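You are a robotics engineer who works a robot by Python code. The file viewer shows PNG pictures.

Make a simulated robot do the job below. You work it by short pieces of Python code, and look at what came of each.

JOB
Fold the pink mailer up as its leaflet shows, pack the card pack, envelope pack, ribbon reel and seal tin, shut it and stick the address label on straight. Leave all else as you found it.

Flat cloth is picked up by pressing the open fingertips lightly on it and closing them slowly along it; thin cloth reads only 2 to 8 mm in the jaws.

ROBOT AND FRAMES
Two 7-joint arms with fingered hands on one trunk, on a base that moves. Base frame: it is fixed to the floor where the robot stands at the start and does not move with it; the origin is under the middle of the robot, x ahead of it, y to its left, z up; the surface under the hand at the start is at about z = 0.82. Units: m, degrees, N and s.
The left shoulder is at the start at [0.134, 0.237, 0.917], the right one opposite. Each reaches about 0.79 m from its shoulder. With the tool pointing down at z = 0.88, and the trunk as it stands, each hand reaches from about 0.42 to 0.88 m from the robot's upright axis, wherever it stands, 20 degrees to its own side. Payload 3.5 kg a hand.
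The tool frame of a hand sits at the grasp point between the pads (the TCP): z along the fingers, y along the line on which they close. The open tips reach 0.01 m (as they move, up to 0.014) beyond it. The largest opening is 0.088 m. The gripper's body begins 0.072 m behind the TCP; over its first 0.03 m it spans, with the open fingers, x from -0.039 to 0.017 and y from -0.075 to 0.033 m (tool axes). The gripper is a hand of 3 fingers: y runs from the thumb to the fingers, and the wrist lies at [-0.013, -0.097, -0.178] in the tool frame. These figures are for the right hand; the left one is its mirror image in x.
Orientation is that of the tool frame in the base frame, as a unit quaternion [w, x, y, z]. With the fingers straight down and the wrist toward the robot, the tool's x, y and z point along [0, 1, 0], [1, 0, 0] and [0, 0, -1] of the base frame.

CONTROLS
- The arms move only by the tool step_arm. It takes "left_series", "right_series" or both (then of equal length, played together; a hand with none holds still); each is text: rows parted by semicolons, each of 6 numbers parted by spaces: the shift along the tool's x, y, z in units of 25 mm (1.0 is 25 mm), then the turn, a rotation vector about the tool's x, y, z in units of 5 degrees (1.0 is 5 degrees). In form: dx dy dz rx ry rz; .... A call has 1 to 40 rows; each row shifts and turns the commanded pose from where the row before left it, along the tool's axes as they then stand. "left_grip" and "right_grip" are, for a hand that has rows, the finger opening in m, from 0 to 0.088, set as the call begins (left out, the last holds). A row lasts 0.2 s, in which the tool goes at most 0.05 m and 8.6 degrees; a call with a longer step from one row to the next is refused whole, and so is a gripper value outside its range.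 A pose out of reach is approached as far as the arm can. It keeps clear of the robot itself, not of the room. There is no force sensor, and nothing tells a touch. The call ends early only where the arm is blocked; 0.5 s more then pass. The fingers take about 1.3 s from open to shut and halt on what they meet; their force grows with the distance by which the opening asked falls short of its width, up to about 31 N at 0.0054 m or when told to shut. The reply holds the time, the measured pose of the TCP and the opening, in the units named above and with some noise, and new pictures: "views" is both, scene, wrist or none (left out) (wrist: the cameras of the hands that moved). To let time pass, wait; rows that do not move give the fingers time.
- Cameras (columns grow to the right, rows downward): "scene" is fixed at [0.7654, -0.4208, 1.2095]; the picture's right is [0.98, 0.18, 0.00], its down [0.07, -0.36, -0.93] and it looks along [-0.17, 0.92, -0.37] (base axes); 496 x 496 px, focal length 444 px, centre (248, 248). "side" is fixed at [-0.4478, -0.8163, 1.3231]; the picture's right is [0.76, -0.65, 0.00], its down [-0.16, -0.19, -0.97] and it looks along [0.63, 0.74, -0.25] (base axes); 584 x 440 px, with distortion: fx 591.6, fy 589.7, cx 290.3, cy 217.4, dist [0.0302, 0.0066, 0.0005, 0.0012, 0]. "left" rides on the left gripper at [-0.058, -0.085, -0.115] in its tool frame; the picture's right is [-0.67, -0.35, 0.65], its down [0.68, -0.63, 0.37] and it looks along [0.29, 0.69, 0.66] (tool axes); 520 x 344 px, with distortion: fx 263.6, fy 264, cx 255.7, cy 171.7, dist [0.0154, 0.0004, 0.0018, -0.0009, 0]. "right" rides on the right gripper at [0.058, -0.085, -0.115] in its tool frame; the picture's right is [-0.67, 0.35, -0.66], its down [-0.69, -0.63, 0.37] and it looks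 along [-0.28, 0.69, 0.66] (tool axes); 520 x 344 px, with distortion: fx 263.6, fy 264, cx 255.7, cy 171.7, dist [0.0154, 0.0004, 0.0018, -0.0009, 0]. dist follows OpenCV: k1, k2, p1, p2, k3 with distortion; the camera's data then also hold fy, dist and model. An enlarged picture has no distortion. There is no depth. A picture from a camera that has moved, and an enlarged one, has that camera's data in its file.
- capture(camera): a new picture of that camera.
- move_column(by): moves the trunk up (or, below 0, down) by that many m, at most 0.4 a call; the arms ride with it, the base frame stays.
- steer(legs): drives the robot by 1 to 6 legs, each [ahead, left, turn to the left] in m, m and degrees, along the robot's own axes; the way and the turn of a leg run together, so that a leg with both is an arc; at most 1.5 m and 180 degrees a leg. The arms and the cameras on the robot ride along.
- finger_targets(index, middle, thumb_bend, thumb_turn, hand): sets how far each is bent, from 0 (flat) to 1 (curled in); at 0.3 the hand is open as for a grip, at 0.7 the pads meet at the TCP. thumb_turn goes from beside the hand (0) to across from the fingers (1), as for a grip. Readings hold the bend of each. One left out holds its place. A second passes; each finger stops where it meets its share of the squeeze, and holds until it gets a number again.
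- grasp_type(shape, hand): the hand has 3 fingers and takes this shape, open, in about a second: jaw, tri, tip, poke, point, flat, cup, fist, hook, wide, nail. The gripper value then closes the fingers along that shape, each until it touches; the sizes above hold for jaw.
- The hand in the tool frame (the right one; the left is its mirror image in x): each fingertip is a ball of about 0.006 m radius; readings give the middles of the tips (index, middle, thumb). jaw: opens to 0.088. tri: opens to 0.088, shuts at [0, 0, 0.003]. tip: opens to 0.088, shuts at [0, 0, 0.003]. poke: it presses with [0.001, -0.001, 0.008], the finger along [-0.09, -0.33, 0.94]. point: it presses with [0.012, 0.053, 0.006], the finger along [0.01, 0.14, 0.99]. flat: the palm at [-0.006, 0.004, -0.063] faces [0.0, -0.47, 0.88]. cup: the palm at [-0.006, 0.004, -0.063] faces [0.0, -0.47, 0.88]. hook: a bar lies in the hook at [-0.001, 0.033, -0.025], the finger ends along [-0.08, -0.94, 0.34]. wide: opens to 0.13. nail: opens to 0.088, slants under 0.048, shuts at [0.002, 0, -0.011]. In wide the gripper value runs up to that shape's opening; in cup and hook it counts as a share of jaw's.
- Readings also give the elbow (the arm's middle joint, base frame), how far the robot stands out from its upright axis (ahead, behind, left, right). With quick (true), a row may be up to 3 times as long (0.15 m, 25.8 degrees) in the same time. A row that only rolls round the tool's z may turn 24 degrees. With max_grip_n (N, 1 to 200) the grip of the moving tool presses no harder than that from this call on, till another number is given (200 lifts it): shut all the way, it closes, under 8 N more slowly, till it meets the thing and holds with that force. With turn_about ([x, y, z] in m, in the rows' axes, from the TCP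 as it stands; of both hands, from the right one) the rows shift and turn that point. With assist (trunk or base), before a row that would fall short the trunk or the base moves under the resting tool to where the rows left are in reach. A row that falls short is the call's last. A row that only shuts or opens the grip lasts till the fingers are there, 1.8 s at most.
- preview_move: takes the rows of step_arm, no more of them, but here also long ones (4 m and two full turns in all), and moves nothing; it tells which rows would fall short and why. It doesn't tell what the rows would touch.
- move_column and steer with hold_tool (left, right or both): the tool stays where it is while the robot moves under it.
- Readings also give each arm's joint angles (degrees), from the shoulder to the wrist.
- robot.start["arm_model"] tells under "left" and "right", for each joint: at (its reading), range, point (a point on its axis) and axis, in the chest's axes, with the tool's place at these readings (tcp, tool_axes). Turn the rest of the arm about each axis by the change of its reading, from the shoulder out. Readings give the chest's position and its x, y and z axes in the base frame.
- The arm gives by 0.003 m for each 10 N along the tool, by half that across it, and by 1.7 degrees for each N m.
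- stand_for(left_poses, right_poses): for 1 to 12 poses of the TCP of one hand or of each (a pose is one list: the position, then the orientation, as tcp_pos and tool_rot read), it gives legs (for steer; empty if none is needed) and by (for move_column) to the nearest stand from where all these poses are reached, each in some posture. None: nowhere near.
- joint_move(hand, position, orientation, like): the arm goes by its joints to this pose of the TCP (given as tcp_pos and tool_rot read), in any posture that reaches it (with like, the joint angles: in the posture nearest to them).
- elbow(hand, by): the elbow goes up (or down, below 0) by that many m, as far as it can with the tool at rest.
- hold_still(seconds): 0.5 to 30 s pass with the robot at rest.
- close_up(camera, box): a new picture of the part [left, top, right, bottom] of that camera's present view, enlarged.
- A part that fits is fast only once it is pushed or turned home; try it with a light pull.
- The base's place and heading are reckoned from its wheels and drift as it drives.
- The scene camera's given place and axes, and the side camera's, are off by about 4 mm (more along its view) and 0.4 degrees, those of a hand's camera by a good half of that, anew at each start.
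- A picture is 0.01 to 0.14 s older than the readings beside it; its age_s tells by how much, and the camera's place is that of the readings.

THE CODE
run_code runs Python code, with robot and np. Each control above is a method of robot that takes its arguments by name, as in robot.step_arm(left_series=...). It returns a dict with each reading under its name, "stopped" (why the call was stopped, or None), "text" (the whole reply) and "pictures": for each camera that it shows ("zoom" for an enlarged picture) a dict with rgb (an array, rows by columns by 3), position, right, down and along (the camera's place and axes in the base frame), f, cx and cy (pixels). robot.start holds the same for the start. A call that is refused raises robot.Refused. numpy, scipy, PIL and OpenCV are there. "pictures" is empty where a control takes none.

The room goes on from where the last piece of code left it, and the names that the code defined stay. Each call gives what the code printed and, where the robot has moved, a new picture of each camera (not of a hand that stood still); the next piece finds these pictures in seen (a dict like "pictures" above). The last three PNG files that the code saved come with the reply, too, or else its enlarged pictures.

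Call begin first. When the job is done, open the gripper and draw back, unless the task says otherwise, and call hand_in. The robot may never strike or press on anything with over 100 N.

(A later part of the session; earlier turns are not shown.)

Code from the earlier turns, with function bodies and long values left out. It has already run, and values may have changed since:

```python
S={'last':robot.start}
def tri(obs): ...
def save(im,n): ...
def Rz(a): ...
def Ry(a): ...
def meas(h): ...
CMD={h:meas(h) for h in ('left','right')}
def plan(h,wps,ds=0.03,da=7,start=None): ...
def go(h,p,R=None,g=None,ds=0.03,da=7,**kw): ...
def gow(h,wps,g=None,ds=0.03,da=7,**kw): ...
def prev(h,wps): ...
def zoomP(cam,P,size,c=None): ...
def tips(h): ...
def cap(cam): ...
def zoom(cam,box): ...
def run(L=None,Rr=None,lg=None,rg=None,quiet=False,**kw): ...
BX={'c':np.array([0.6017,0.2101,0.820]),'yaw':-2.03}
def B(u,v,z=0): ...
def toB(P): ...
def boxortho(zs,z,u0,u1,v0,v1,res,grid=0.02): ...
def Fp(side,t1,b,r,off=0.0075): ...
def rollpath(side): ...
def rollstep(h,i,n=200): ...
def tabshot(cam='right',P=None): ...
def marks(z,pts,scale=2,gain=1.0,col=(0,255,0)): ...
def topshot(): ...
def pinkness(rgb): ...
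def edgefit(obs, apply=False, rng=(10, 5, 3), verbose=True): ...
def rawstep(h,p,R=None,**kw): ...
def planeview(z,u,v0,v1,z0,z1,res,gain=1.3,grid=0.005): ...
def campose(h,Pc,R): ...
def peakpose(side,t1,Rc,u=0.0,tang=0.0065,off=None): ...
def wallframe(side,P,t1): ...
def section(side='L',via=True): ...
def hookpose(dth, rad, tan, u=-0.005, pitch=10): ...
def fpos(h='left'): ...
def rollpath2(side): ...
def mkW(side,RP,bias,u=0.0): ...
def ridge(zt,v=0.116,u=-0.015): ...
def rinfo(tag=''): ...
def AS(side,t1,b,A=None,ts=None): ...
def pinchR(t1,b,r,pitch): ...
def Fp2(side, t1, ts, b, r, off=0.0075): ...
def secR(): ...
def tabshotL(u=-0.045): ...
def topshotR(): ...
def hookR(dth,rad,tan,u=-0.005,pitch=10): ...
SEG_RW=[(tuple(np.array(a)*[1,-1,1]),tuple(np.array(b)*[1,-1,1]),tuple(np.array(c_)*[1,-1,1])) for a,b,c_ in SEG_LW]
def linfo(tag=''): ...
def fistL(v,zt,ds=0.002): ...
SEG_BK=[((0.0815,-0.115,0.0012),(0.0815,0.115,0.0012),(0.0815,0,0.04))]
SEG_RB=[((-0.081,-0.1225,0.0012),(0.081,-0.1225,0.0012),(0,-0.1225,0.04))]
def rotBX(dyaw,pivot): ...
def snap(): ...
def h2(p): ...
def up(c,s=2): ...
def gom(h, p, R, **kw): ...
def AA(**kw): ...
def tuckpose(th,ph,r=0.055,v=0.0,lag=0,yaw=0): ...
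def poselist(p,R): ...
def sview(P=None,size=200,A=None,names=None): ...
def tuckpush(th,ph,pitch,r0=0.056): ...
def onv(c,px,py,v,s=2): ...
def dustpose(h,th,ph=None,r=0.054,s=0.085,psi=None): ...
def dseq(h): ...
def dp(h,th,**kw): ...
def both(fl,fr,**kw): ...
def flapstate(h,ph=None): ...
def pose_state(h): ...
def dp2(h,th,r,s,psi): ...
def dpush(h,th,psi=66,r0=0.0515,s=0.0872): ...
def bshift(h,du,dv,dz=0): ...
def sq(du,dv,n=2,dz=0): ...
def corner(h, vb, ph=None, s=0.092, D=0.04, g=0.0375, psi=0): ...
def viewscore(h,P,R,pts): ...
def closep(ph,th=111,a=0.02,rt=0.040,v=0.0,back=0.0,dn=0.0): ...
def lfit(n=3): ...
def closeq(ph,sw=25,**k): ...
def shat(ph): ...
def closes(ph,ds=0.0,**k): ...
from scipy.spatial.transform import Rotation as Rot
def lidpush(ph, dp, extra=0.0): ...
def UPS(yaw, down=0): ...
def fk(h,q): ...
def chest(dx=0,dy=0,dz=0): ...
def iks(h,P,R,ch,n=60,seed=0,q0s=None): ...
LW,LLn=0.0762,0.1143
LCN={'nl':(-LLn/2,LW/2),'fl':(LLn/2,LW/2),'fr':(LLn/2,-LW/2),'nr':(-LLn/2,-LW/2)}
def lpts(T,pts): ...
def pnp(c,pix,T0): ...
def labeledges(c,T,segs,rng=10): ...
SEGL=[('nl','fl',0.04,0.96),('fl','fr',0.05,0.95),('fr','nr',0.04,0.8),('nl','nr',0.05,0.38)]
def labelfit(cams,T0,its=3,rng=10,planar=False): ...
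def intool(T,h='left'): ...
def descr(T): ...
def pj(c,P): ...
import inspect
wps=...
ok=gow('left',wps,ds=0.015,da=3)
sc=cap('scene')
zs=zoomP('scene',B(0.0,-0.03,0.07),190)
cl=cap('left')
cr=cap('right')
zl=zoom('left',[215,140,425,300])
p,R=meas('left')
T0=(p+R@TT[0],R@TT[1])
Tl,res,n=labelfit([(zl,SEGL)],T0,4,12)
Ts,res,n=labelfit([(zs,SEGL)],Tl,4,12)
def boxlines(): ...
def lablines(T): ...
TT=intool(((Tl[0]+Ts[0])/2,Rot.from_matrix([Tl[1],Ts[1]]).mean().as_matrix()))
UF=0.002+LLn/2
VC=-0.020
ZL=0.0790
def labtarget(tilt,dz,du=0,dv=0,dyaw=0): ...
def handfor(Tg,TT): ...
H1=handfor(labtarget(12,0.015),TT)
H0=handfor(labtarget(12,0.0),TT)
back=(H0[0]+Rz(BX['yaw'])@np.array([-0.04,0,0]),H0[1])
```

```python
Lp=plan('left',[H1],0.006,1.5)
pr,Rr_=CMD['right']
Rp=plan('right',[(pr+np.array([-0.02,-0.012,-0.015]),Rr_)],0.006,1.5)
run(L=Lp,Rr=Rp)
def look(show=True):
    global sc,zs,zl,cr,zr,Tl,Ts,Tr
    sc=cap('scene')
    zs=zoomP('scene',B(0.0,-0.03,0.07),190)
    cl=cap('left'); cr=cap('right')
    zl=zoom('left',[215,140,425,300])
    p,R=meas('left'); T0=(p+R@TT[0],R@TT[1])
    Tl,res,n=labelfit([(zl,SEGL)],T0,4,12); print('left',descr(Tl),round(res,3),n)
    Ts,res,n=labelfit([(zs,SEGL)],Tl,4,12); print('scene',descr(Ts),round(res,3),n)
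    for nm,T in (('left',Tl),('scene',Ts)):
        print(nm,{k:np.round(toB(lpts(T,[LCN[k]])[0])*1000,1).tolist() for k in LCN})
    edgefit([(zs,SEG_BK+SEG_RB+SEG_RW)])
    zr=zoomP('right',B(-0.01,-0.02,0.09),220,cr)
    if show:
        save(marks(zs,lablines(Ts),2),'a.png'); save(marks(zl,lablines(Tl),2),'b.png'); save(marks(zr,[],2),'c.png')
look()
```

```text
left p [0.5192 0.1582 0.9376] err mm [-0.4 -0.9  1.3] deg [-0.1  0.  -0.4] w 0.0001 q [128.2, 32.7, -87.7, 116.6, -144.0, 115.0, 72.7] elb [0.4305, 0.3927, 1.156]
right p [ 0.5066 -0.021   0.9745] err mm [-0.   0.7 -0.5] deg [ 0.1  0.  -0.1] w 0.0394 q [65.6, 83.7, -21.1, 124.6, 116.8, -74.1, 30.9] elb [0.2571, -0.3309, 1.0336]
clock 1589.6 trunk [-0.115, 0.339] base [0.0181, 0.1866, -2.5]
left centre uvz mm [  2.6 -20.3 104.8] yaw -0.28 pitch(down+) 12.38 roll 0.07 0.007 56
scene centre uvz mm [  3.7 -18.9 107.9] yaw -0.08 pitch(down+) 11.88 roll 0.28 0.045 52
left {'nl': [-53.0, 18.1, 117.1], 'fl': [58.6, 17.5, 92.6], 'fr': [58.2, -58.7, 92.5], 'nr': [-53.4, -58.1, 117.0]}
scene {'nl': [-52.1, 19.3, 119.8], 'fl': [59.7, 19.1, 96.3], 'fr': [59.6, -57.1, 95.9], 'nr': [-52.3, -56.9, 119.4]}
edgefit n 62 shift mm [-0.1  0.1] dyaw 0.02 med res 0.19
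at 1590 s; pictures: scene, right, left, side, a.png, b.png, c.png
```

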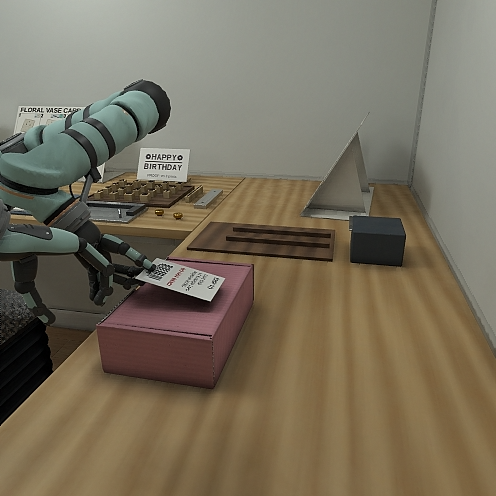

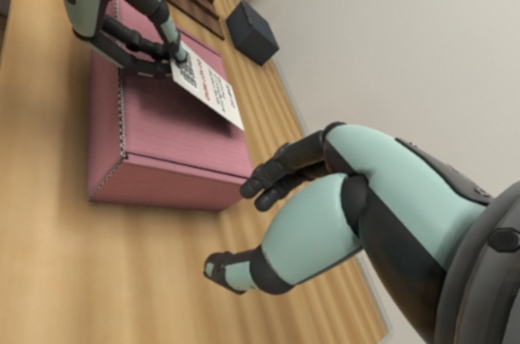

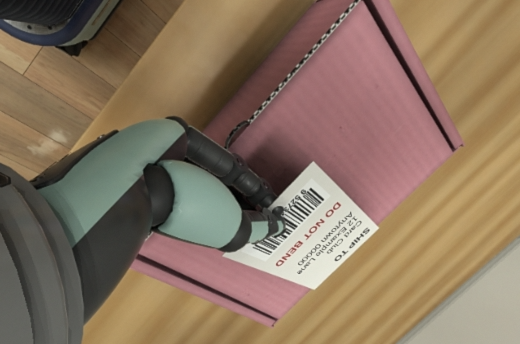

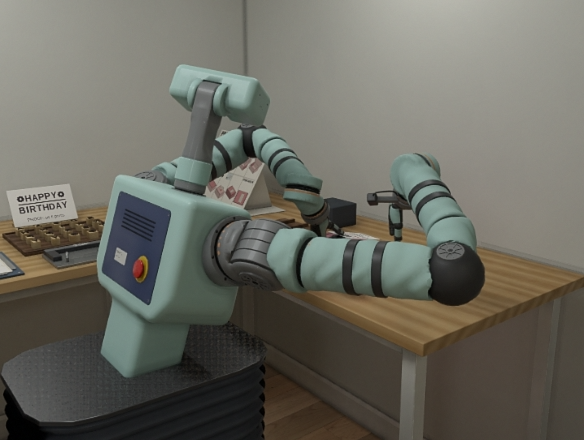

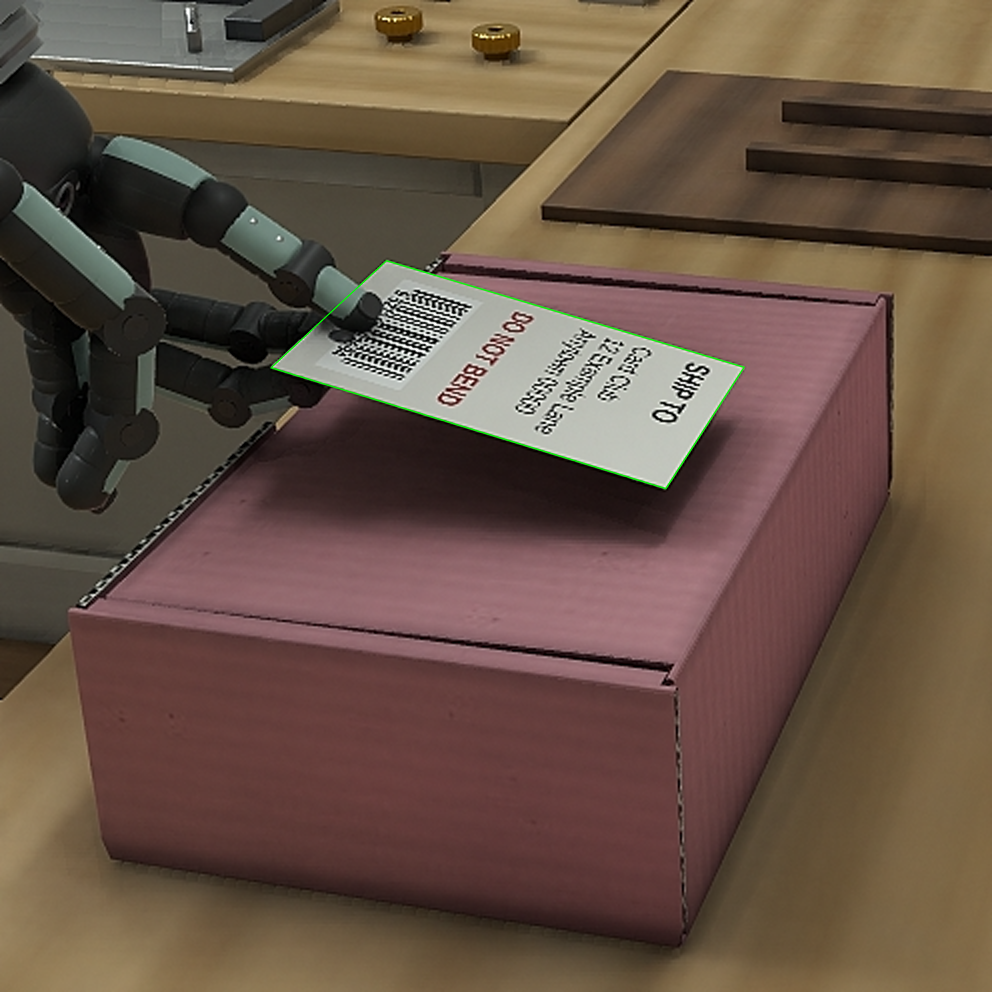

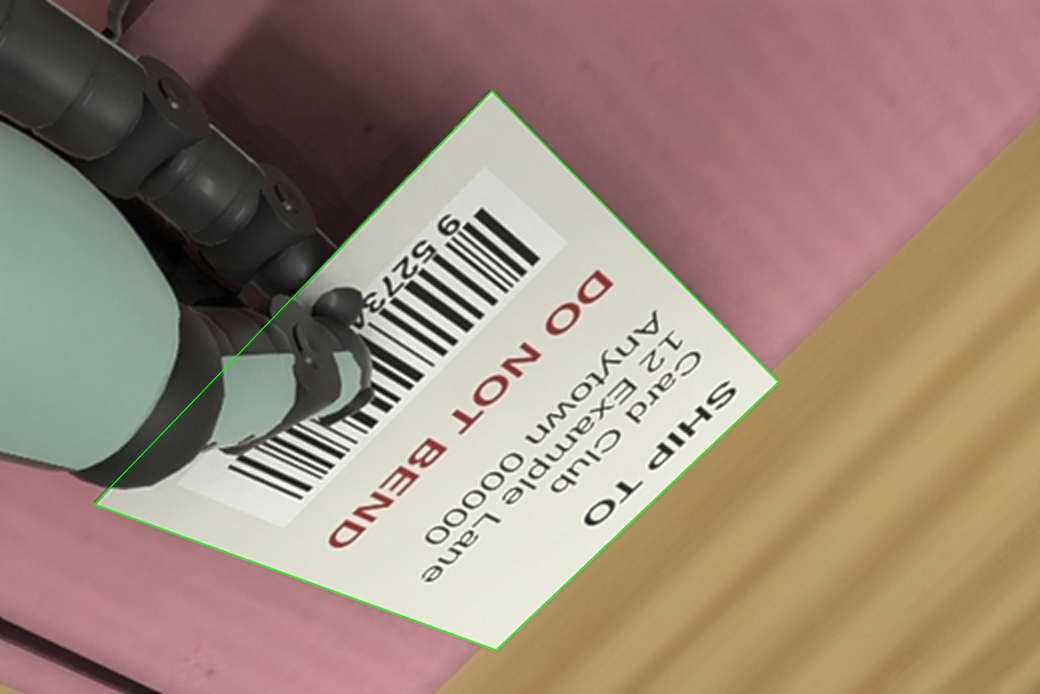

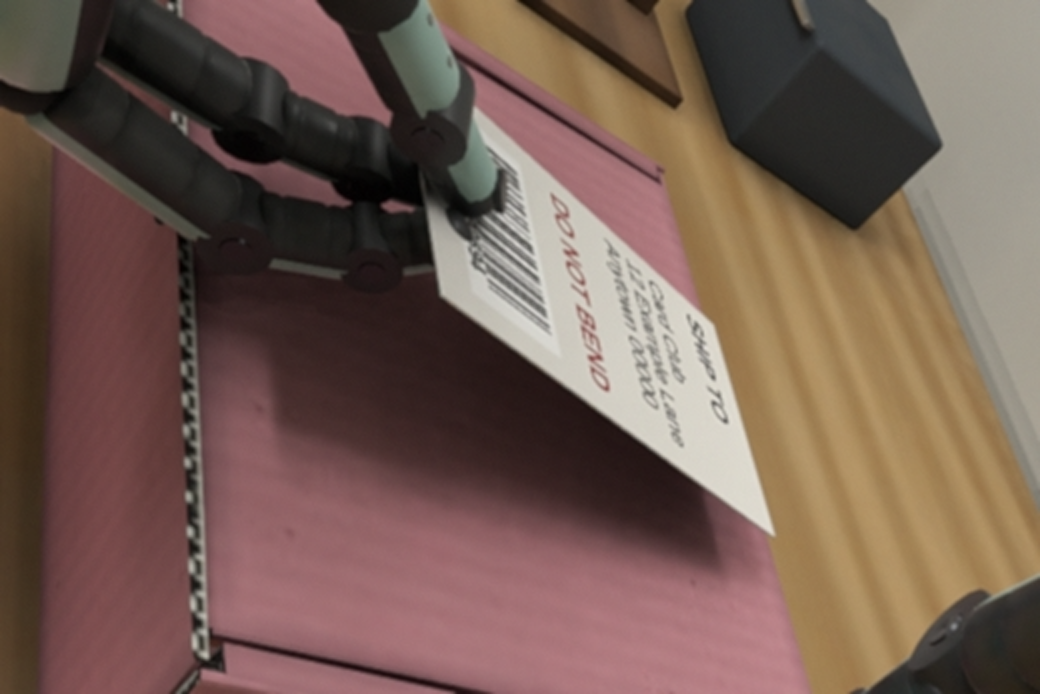

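```python
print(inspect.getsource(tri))
for a,b in [((228,408),(232,252)),((303,394),(372,270))]:
    out=tri([(zs,h2(a)),(zr,h2(b))]) if 'obs' in inspect.signature(tri).parameters or len(inspect.signature(tri).parameters)==1 else None
    print(out)
    P=out[0] if isinstance(out,tuple) else out
    print(toB(P)*1000)
print([np.round(toB(t)*1000,1) for t in tips('left')])
print(S['last']['text'])
```

```text
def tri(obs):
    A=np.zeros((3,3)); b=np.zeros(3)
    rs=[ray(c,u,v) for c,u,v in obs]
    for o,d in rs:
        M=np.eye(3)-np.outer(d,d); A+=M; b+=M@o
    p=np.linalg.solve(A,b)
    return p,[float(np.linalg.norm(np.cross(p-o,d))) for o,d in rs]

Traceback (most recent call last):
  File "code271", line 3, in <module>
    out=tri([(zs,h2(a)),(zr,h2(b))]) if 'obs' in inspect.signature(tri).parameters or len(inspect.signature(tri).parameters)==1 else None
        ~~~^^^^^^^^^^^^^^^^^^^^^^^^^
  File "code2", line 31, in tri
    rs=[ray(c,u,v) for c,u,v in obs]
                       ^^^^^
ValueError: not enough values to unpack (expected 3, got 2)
at 1590 s; pictures: none, as the robot has not moved
```

```python
for a,b in [((228,408),(232,252)),((303,394),(372,270))]:
    P,e=tri([(zs,*h2(a)),(zr,*h2(b))])
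    print(toB(P)*1000,e)
print([np.round(toB(t)*1000,1) for t in tips('left')])
print(S['last']['text'])
```

```text
[-78.6792 -35.5894  93.9183] [0.0002174530376639081, 0.00021745303766412932]
[-55.0945 -33.9465 101.3121] [0.0012417601347138245, 0.001241760134713826]
[array([-46.1, -15.1, 113.3]), array([-46.2, -31.7, 113.6]), array([-44.9, -22.6, 122.1])]
clock: 1589.6
left_tcp_pos: [0.5192, 0.1582, 0.9376]
left_tool_rot: [0.473, -0.526, 0.591, -0.388]
left_width: 0.0001
left_shape: jaw
left_bend: [0.71, 0.71, 0.7, 1.0]
left_fingertips: [[-0.006, 0.0045, 0.0035], [0.0103, 0.002, 0.002], [0.0001, -0.0052, 0.0019]]
left_joint angles: [128.2, 32.7, -87.7, 116.6, -144.0, 115.0, 72.7]
left_elbow: [0.4305, 0.3927, 1.156]
right_tcp_pos: [0.5066, -0.021, 0.9745]
right_tool_rot: [0.031, 0.363, 0.928, 0.082]
right_width: 0.0394
right_shape: jaw
right_bend: [0.52, 0.52, 0.52, 1.0]
right_fingertips: [[0.0048, 0.0254, 0.0043], [-0.0085, 0.0263, 0.003], [-0.0005, -0.0272, 0.0032]]
right_joint angles: [65.6, 83.7, -21.1, 124.6, 116.8, -74.1, 30.9]
right_elbow: [0.2571, -0.3309, 1.0336]
left joints allow a turn about the tool's z of: [50.0, -50.0]
right joints allow a turn about the tool's z of: [90.0, -70.0]
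trunk travel left (down, up): [-0.115, 0.339]
robot x, y, heading: [0.0181, 0.1866, -2.5]
stands out: [0.539, 0.257, 0.303, 0.577]
chest position: [0.0853, 0.1815, 1.0265]
chest axes: [[0.9524, -0.04, -0.3022], [0.0424, 0.9991, 0.0014], [0.3019, -0.0141, 0.9532]]
at 1590 s; pictures: none, as the robot has not moved
```

```python
TT=intool(((Tl[0]+Ts[0])/2,Rot.from_matrix([Tl[1],Ts[1]]).mean().as_matrix())); print(TT)
H2=handfor(labtarget(17,0.004),TT); print(toB(H2[0]))
# later poses: more hand pitch, tips low
def pitched(H,deg,about):
    Rw=Rz(BX['yaw'])@Ry(deg)@Rz(-BX['yaw']); return (about+Rw@(H[0]-about),Rw@H[1])
H3=pitched(H2,18,H2[0]); H3=(H3[0]+np.array([-0.004,0,-0.02]),H3[1])
r=prev('left',[H2,H3,(H3[0]+np.array([-0.04,0,0]),H3[1])])
if 'every row' in r['text']:
    go('left',H2[0],H2[1],ds=0.003,da=1.2)
    look()
```

```text
(array([ 0.0016, -0.0023,  0.0525]), array([[ 0.0774, -0.9879, -0.1347],
       [-0.0545,  0.1307, -0.9899],
       [ 0.9955,  0.084 , -0.0437]]))
[-0.0456 -0.0225  0.1153]
every row is in reach
left fingertips at the last pose, as now bent (base frame): [[0.478, 0.163, 0.911], [0.477, 0.148, 0.911], [0.482, 0.157, 0.918]]
left p [0.5209 0.157  0.9363] err mm [-0.8 -0.5  1. ] deg [-0.   0.1 -0. ] w 0.0001 q [126.9, 33.4, -85.5, 113.8, -139.5, 114.0, 69.0] elb [0.4328, 0.4019, 1.1474]
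clock 1591.1 trunk [-0.115, 0.339] base [0.0181, 0.1866, -2.5]
left centre uvz mm [  2.8 -22.1  99.7] yaw -0.18 pitch(down+) 17.43 roll -0.18 0.023 56
scene centre uvz mm [  4.7 -20.4 102.6] yaw 0.06 pitch(down+) 16.92 roll -0.09 0.012 51
left {'nl': [-51.6, 16.2, 116.7], 'fl': [57.4, 15.8, 82.5], 'fr': [57.3, -60.4, 82.7], 'nr': [-51.8, -60.0, 116.9]}
scene {'nl': [-50.0, 17.6, 119.2], 'fl': [59.3, 17.7, 85.9], 'fr': [59.4, -58.5, 86.1], 'nr': [-49.9, -58.6, 119.3]}
edgefit n 63 shift mm [0. 0.] dyaw 0.03 med res 0.16
at 1591 s; pictures: scene, left, side, a.png, b.png, c.png
```

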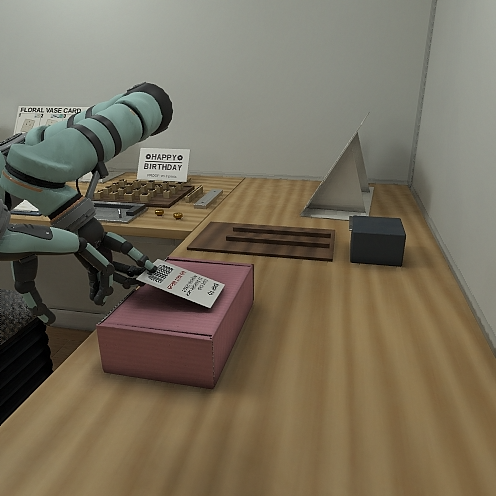

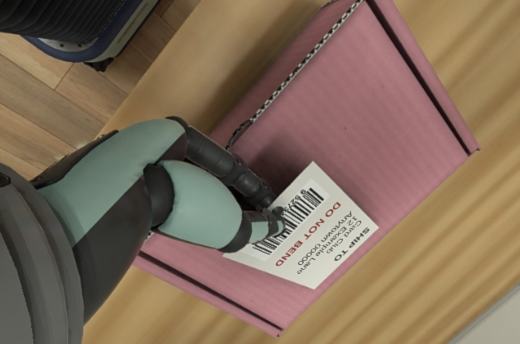

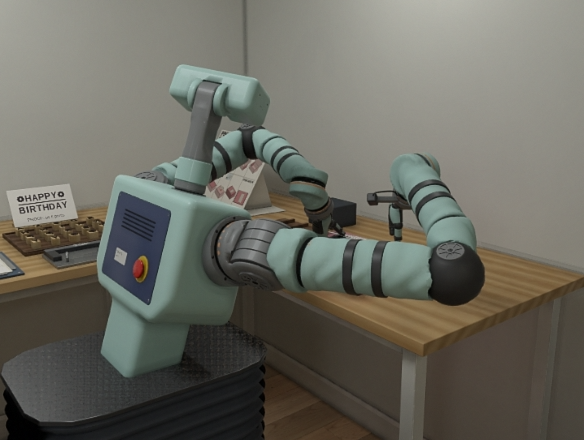

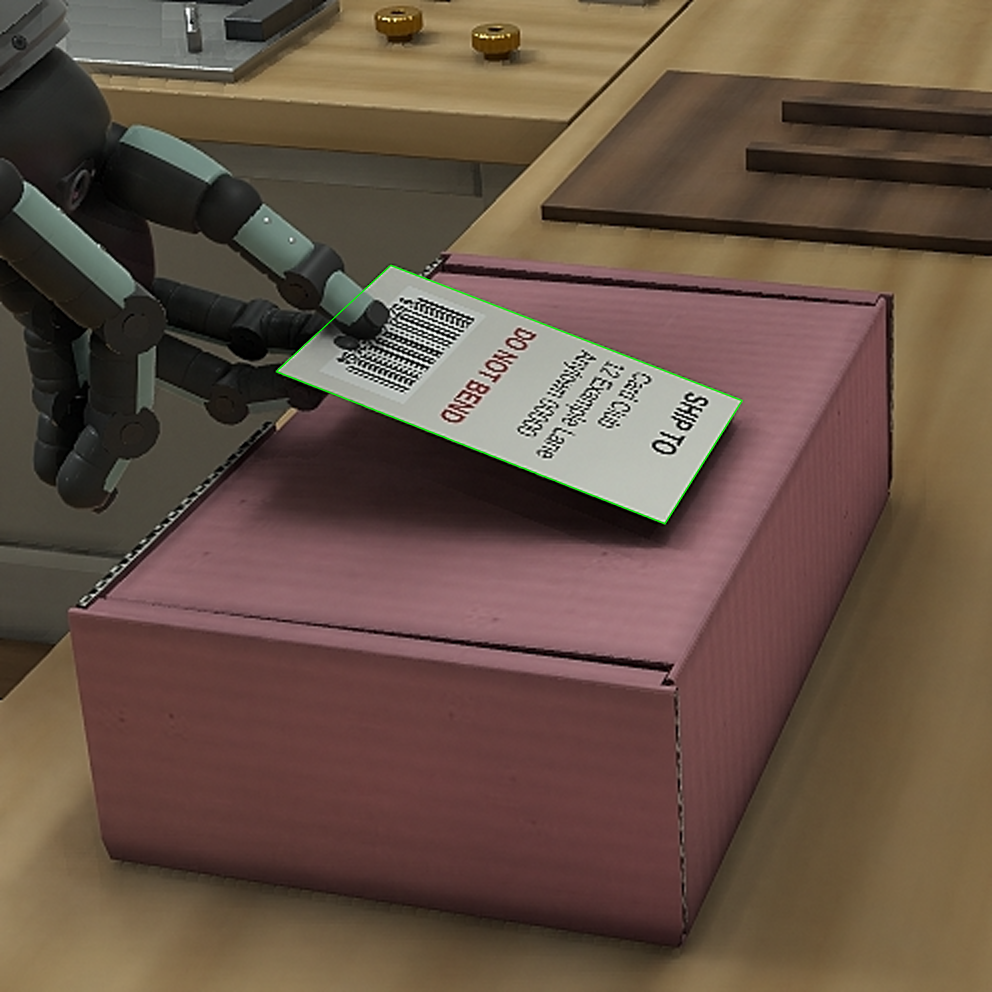

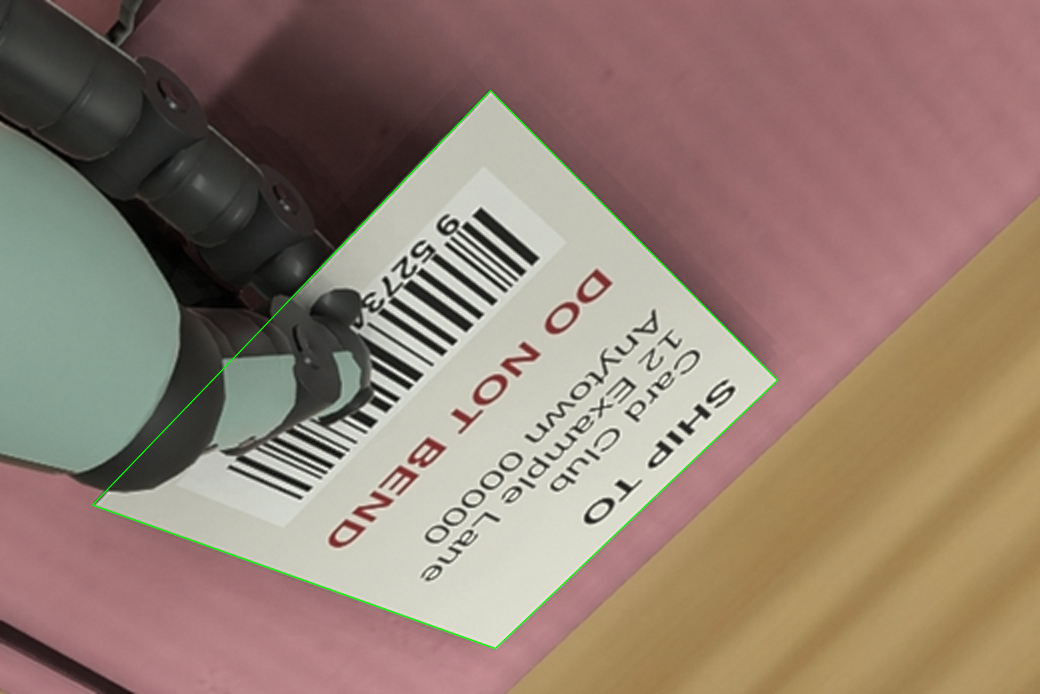

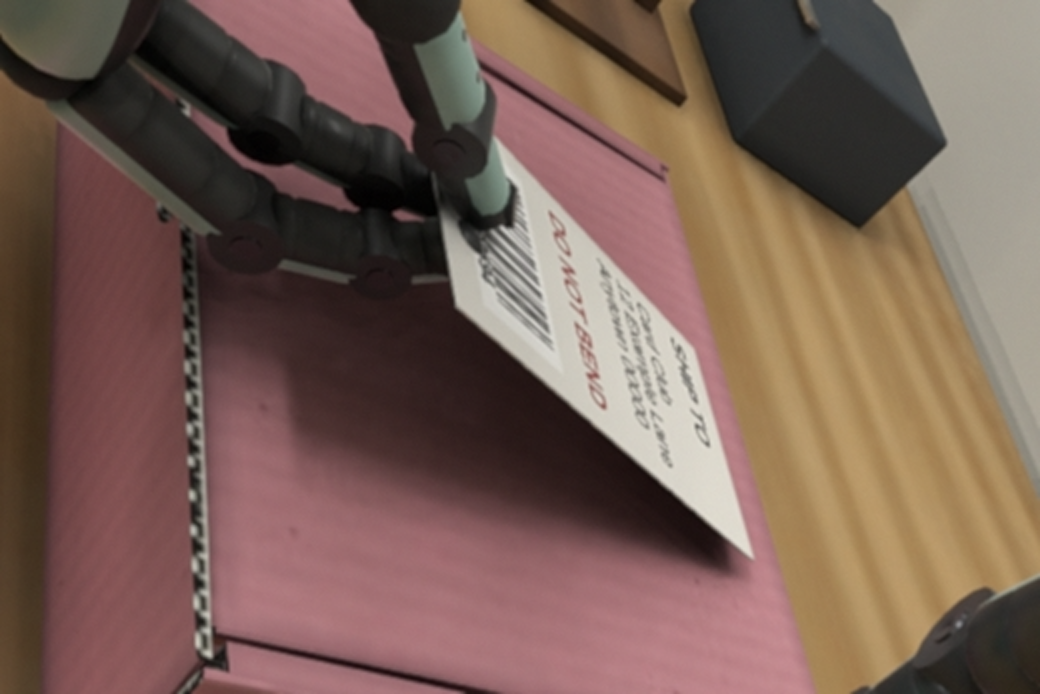

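```python
cl=cap('left'); cr=cap('right')
save(boxortho([cl],0.078,-0.1,0.1,-0.14,0.14,0.0003),'a.png')
save(boxortho([zs],0.078,-0.1,0.1,-0.14,0.14,0.0003),'b.png')
save(boxortho([cr],0.078,-0.1,0.1,-0.14,0.14,0.0003),'c.png')
```

```text
at 1591 s; pictures: a.png, b.png, c.png
```

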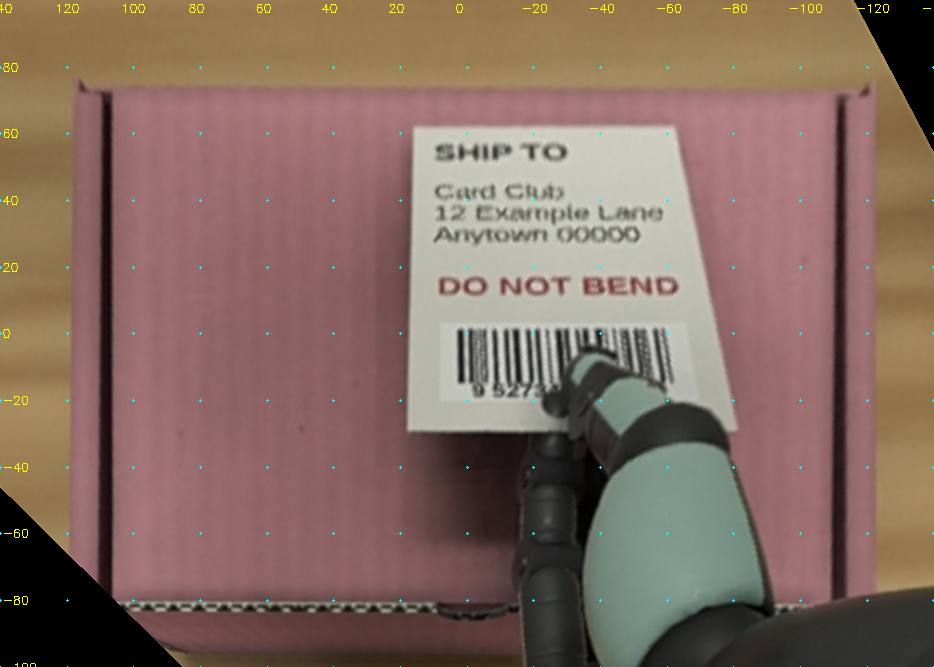

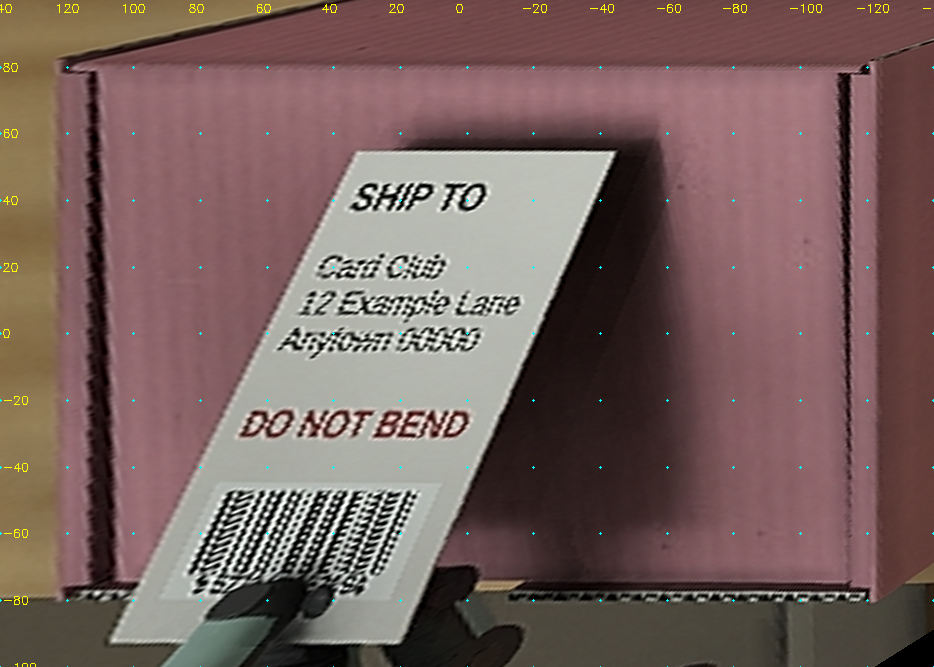

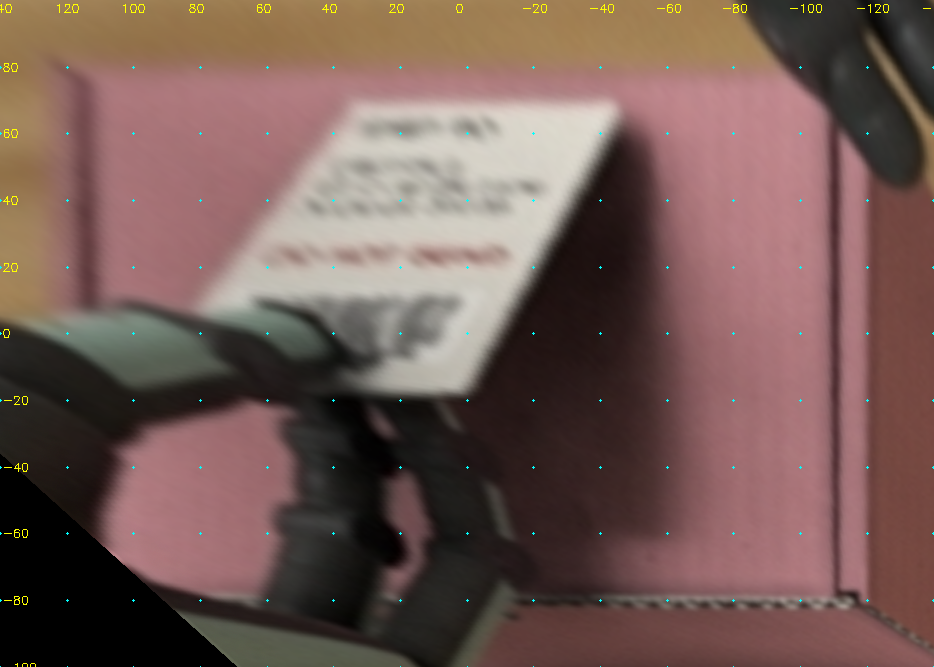

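```python
H=pitched(CMD['left'],1.5,CMD['left'][0]); H=(H[0]+Rz(BX['yaw'])@np.array([0.0008,0.0003,-0.0043]),H[1])
go('left',H[0],H[1],ds=0.001,da=0.4)
look()
```

```text
left p [0.5214 0.157  0.9324] err mm [-1.1 -0.8  1.4] deg [ 0.3  0.2 -0. ] w 0.0001 q [126.3, 33.4, -85.2, 112.8, -138.2, 113.6, 67.7] elb [0.4381, 0.401, 1.147]
clock 1592.2 trunk [-0.115, 0.339] base [0.0181, 0.1866, -2.5]
left centre uvz mm [  4.2 -21.7  93.5] yaw -0.11 pitch(down+) 19.08 roll 0.17 0.029 56
scene centre uvz mm [  5.1 -20.   97. ] yaw 0.05 pitch(down+) 18.47 roll 0.29 0.026 51
left {'nl': [-49.7, 16.5, 112.3], 'fl': [58.3, 16.3, 74.9], 'fr': [58.1, -59.9, 74.7], 'nr': [-49.9, -59.7, 112.1]}
scene {'nl': [-49.1, 18.0, 115.3], 'fl': [59.3, 18.1, 79.1], 'fr': [59.3, -58.1, 78.7], 'nr': [-49.1, -58.2, 114.9]}
edgefit n 62 shift mm [-0.  0.] dyaw 0.01 med res 0.17
at 1592 s; pictures: scene, left, side, a.png, b.png, c.png
```

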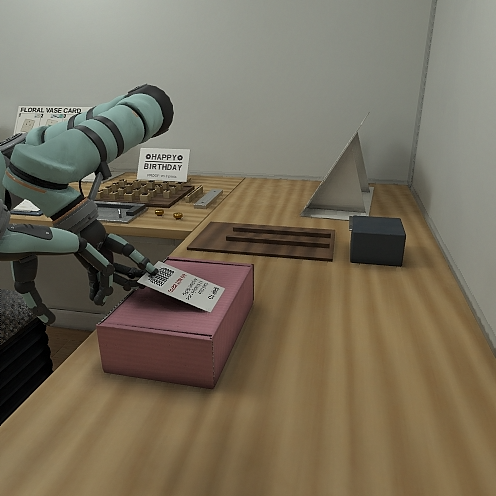

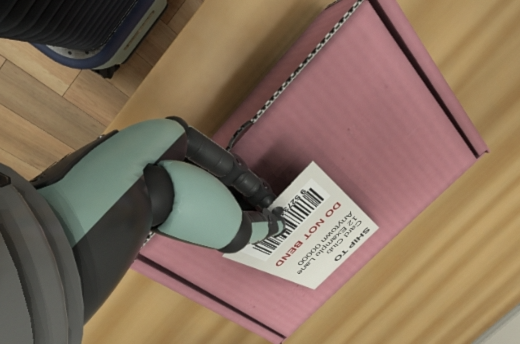

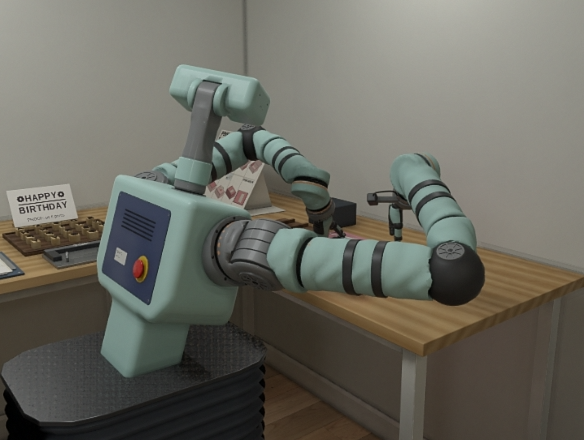

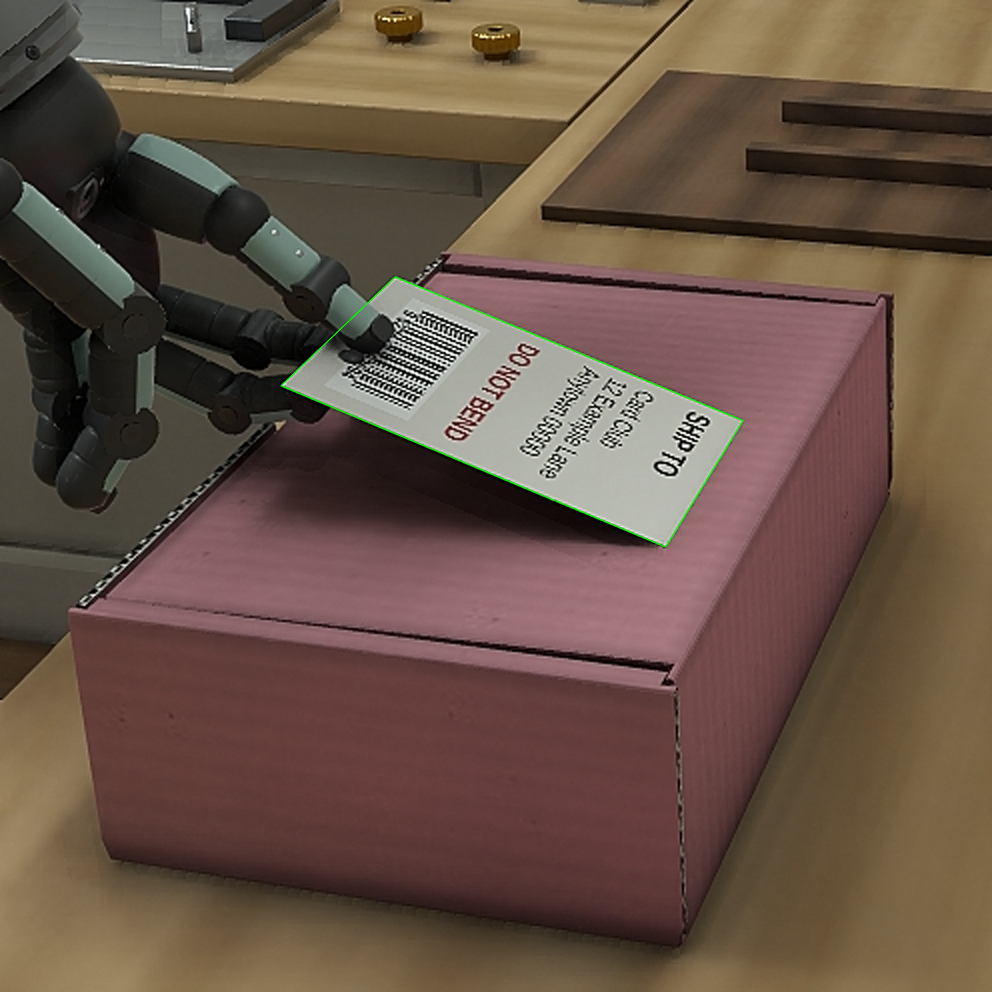

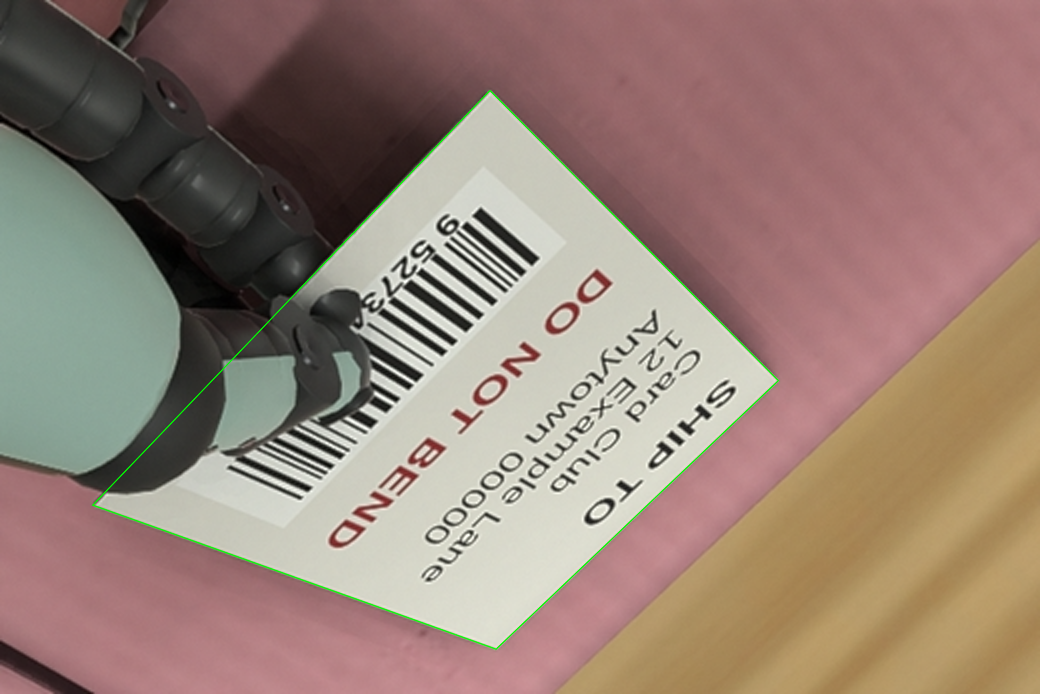

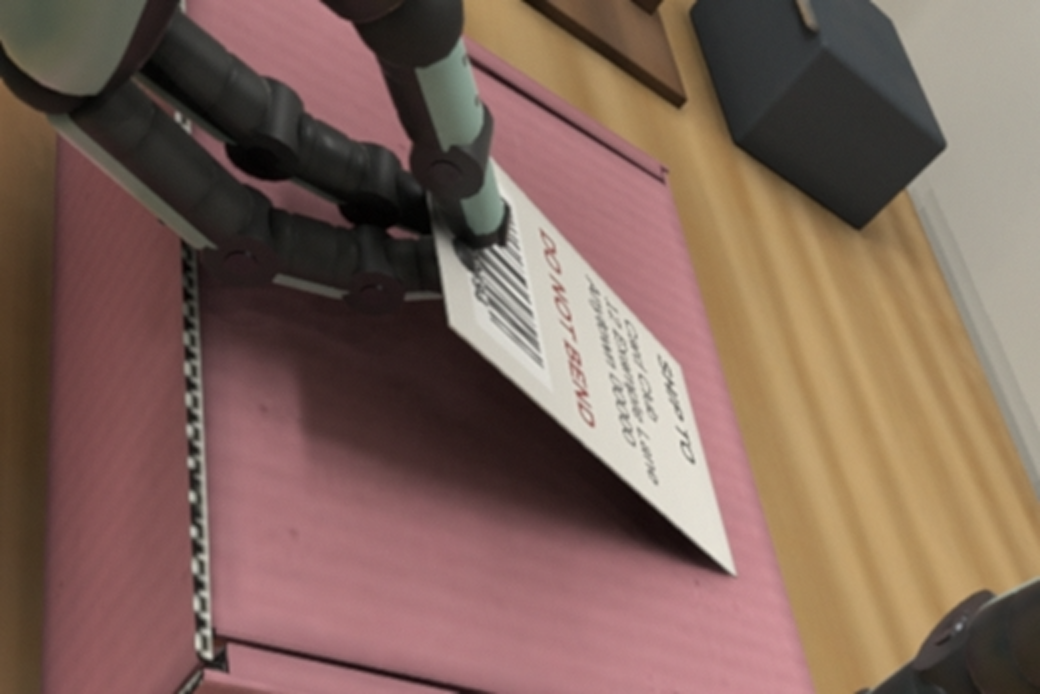

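```python
TT=intool(((Tl[0]+Ts[0])/2,Rot.from_matrix([Tl[1],Ts[1]]).mean().as_matrix()))
run(L=[CMD['left']]*3,max_grip_n=2)
look()
print(S['last']['left_fingertips'],S['last']['left_bend'])
```

```text
left p [0.5212 0.1571 0.9324] err mm [-1.3 -0.7  1.4] deg [ 0.3  0.2 -0. ] w 0.0001 q [126.3, 33.4, -85.2, 112.8, -138.2, 113.7, 67.7] elb [0.4381, 0.401, 1.147]
clock 1593.3 trunk [-0.115, 0.339] base [0.0181, 0.1866, -2.5]
left centre uvz mm [  4.6 -20.4  94.3] yaw 1.24 pitch(down+) 18.29 roll 2.49 0.058 56
scene centre uvz mm [  5.9 -19.6  98. ] yaw 0.97 pitch(down+) 17.74 roll 2.12 0.048 51
left {'nl': [-50.0, 16.5, 113.8], 'fl': [58.5, 18.8, 78.0], 'fr': [59.2, -57.3, 74.8], 'nr': [-49.3, -59.6, 110.7]}
scene {'nl': [-48.8, 17.6, 116.7], 'fl': [60.1, 19.4, 81.9], 'fr': [60.5, -56.7, 79.2], 'nr': [-48.3, -58.6, 114.0]}
edgefit n 63 shift mm [-0.   0.1] dyaw 0.03 med res 0.15
[[-0.0047, 0.0046, 0.0038], [0.0091, 0.0033, 0.0027], [0.0002, -0.006, 0.0032]] [0.7, 0.71, 0.7, 1.0]
at 1593 s; pictures: scene, side, a.png, b.png, c.png
```

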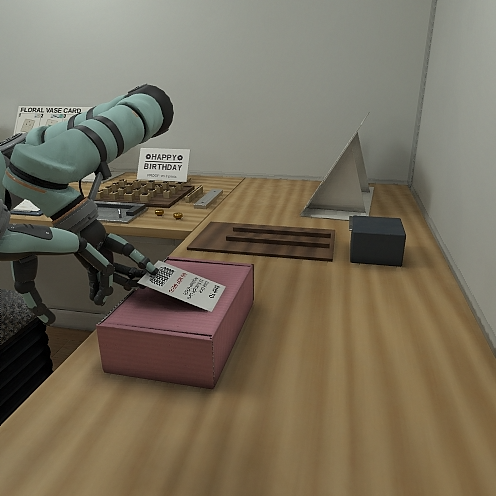

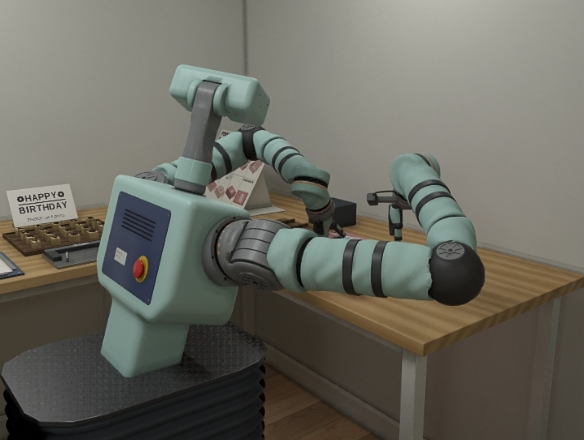

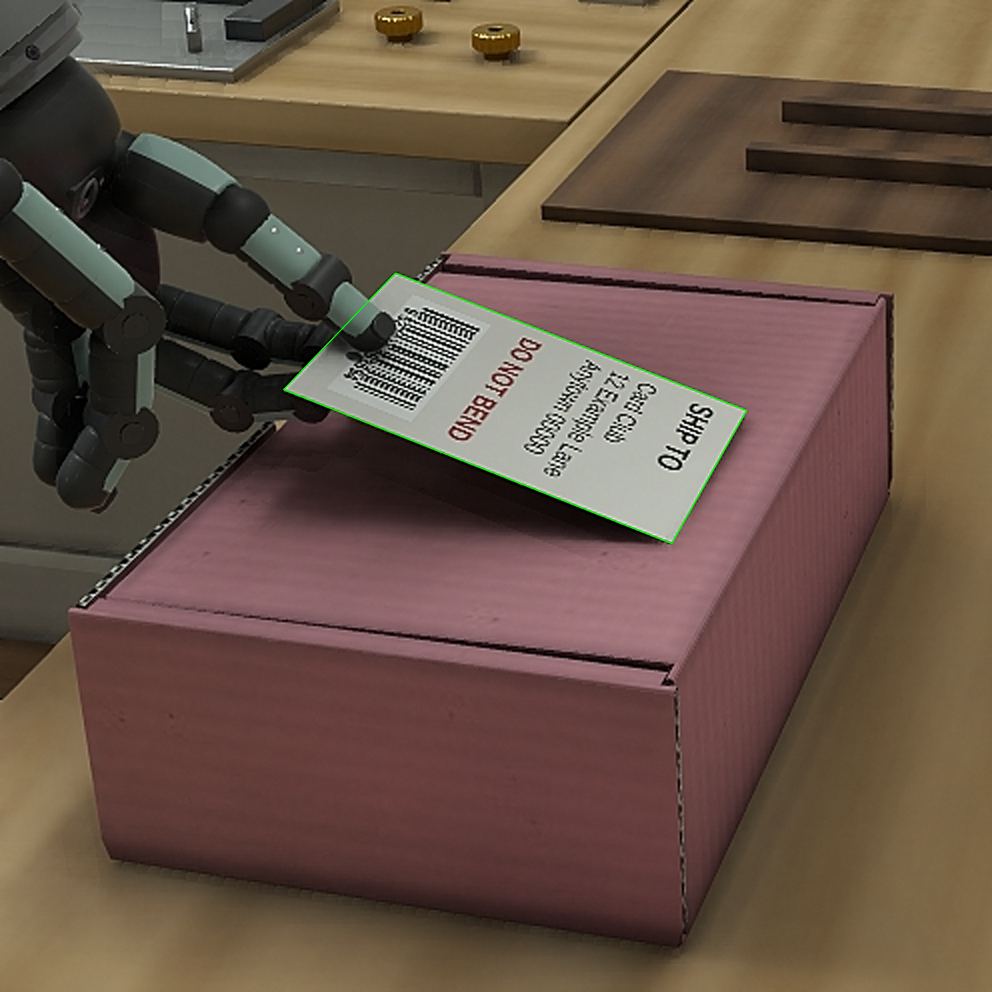

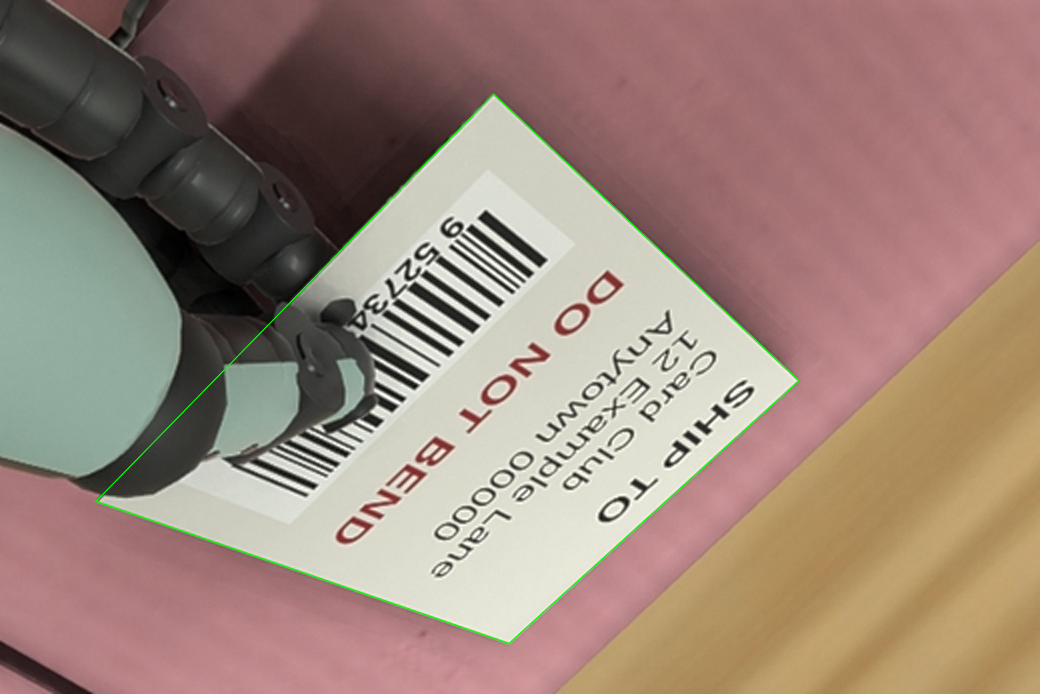

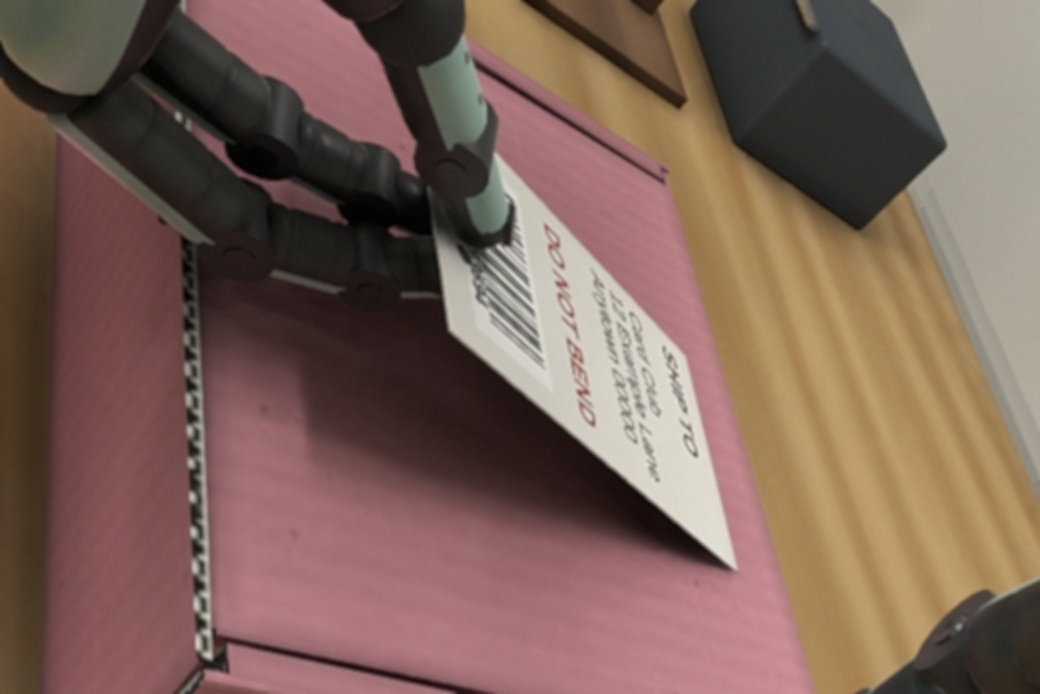

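```python
def correct(Tcur,Tg):
    # move commanded pose by the same rigid motion that takes Tcur to Tg
    dR=Tg[1]@Tcur[1].T; p,R=CMD['left']
    return (Tg[0]+dR@(p-Tcur[0]),dR@R)
Tc=(Ts[0],Rot.from_matrix([Tl[1],Ts[1]]).mean().as_matrix())
H=correct(Tc,labtarget(18.2,0.0003,du=-0.0003))
print((H[0]-CMD['left'][0])*1000)
go('left',H[0],H[1],ds=0.001,da=0.7)
TT=intool(((Tl[0]+Ts[0])/2,Rot.from_matrix([Tl[1],Ts[1]]).mean().as_matrix())) if False else TT
look()
```

```text
[-1.29    0.4616 -0.5757]
left p [0.5198 0.1588 0.9305] err mm [-1.4  0.6  0.1] deg [0.3 0.2 0. ] w 0.0001 q [125.0, 34.7, -84.0, 114.4, -138.7, 112.5, 69.2] elb [0.4358, 0.4071, 1.1409]
clock 1594.4 trunk [-0.115, 0.339] base [0.0181, 0.1866, -2.5]
left centre uvz mm [  2.  -19.8  94.4] yaw 1.21 pitch(down+) 18.46 roll 0.33 0.009 56
scene centre uvz mm [  3.6 -18.4  97. ] yaw 1.47 pitch(down+) 17.84 roll 0.53 0.024 50
left {'nl': [-53.0, 17.1, 112.7], 'fl': [55.4, 19.4, 76.5], 'fr': [56.9, -56.8, 76.1], 'nr': [-51.5, -59.1, 112.3]}
scene {'nl': [-51.6, 18.3, 114.8], 'fl': [57.1, 21.1, 79.8], 'fr': [58.9, -55.1, 79.1], 'nr': [-49.9, -57.9, 114.1]}
edgefit n 61 shift mm [-0.  0.] dyaw 0.01 med res 0.2
at 1594 s; pictures: scene, left, side, a.png, b.png, c.png
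```

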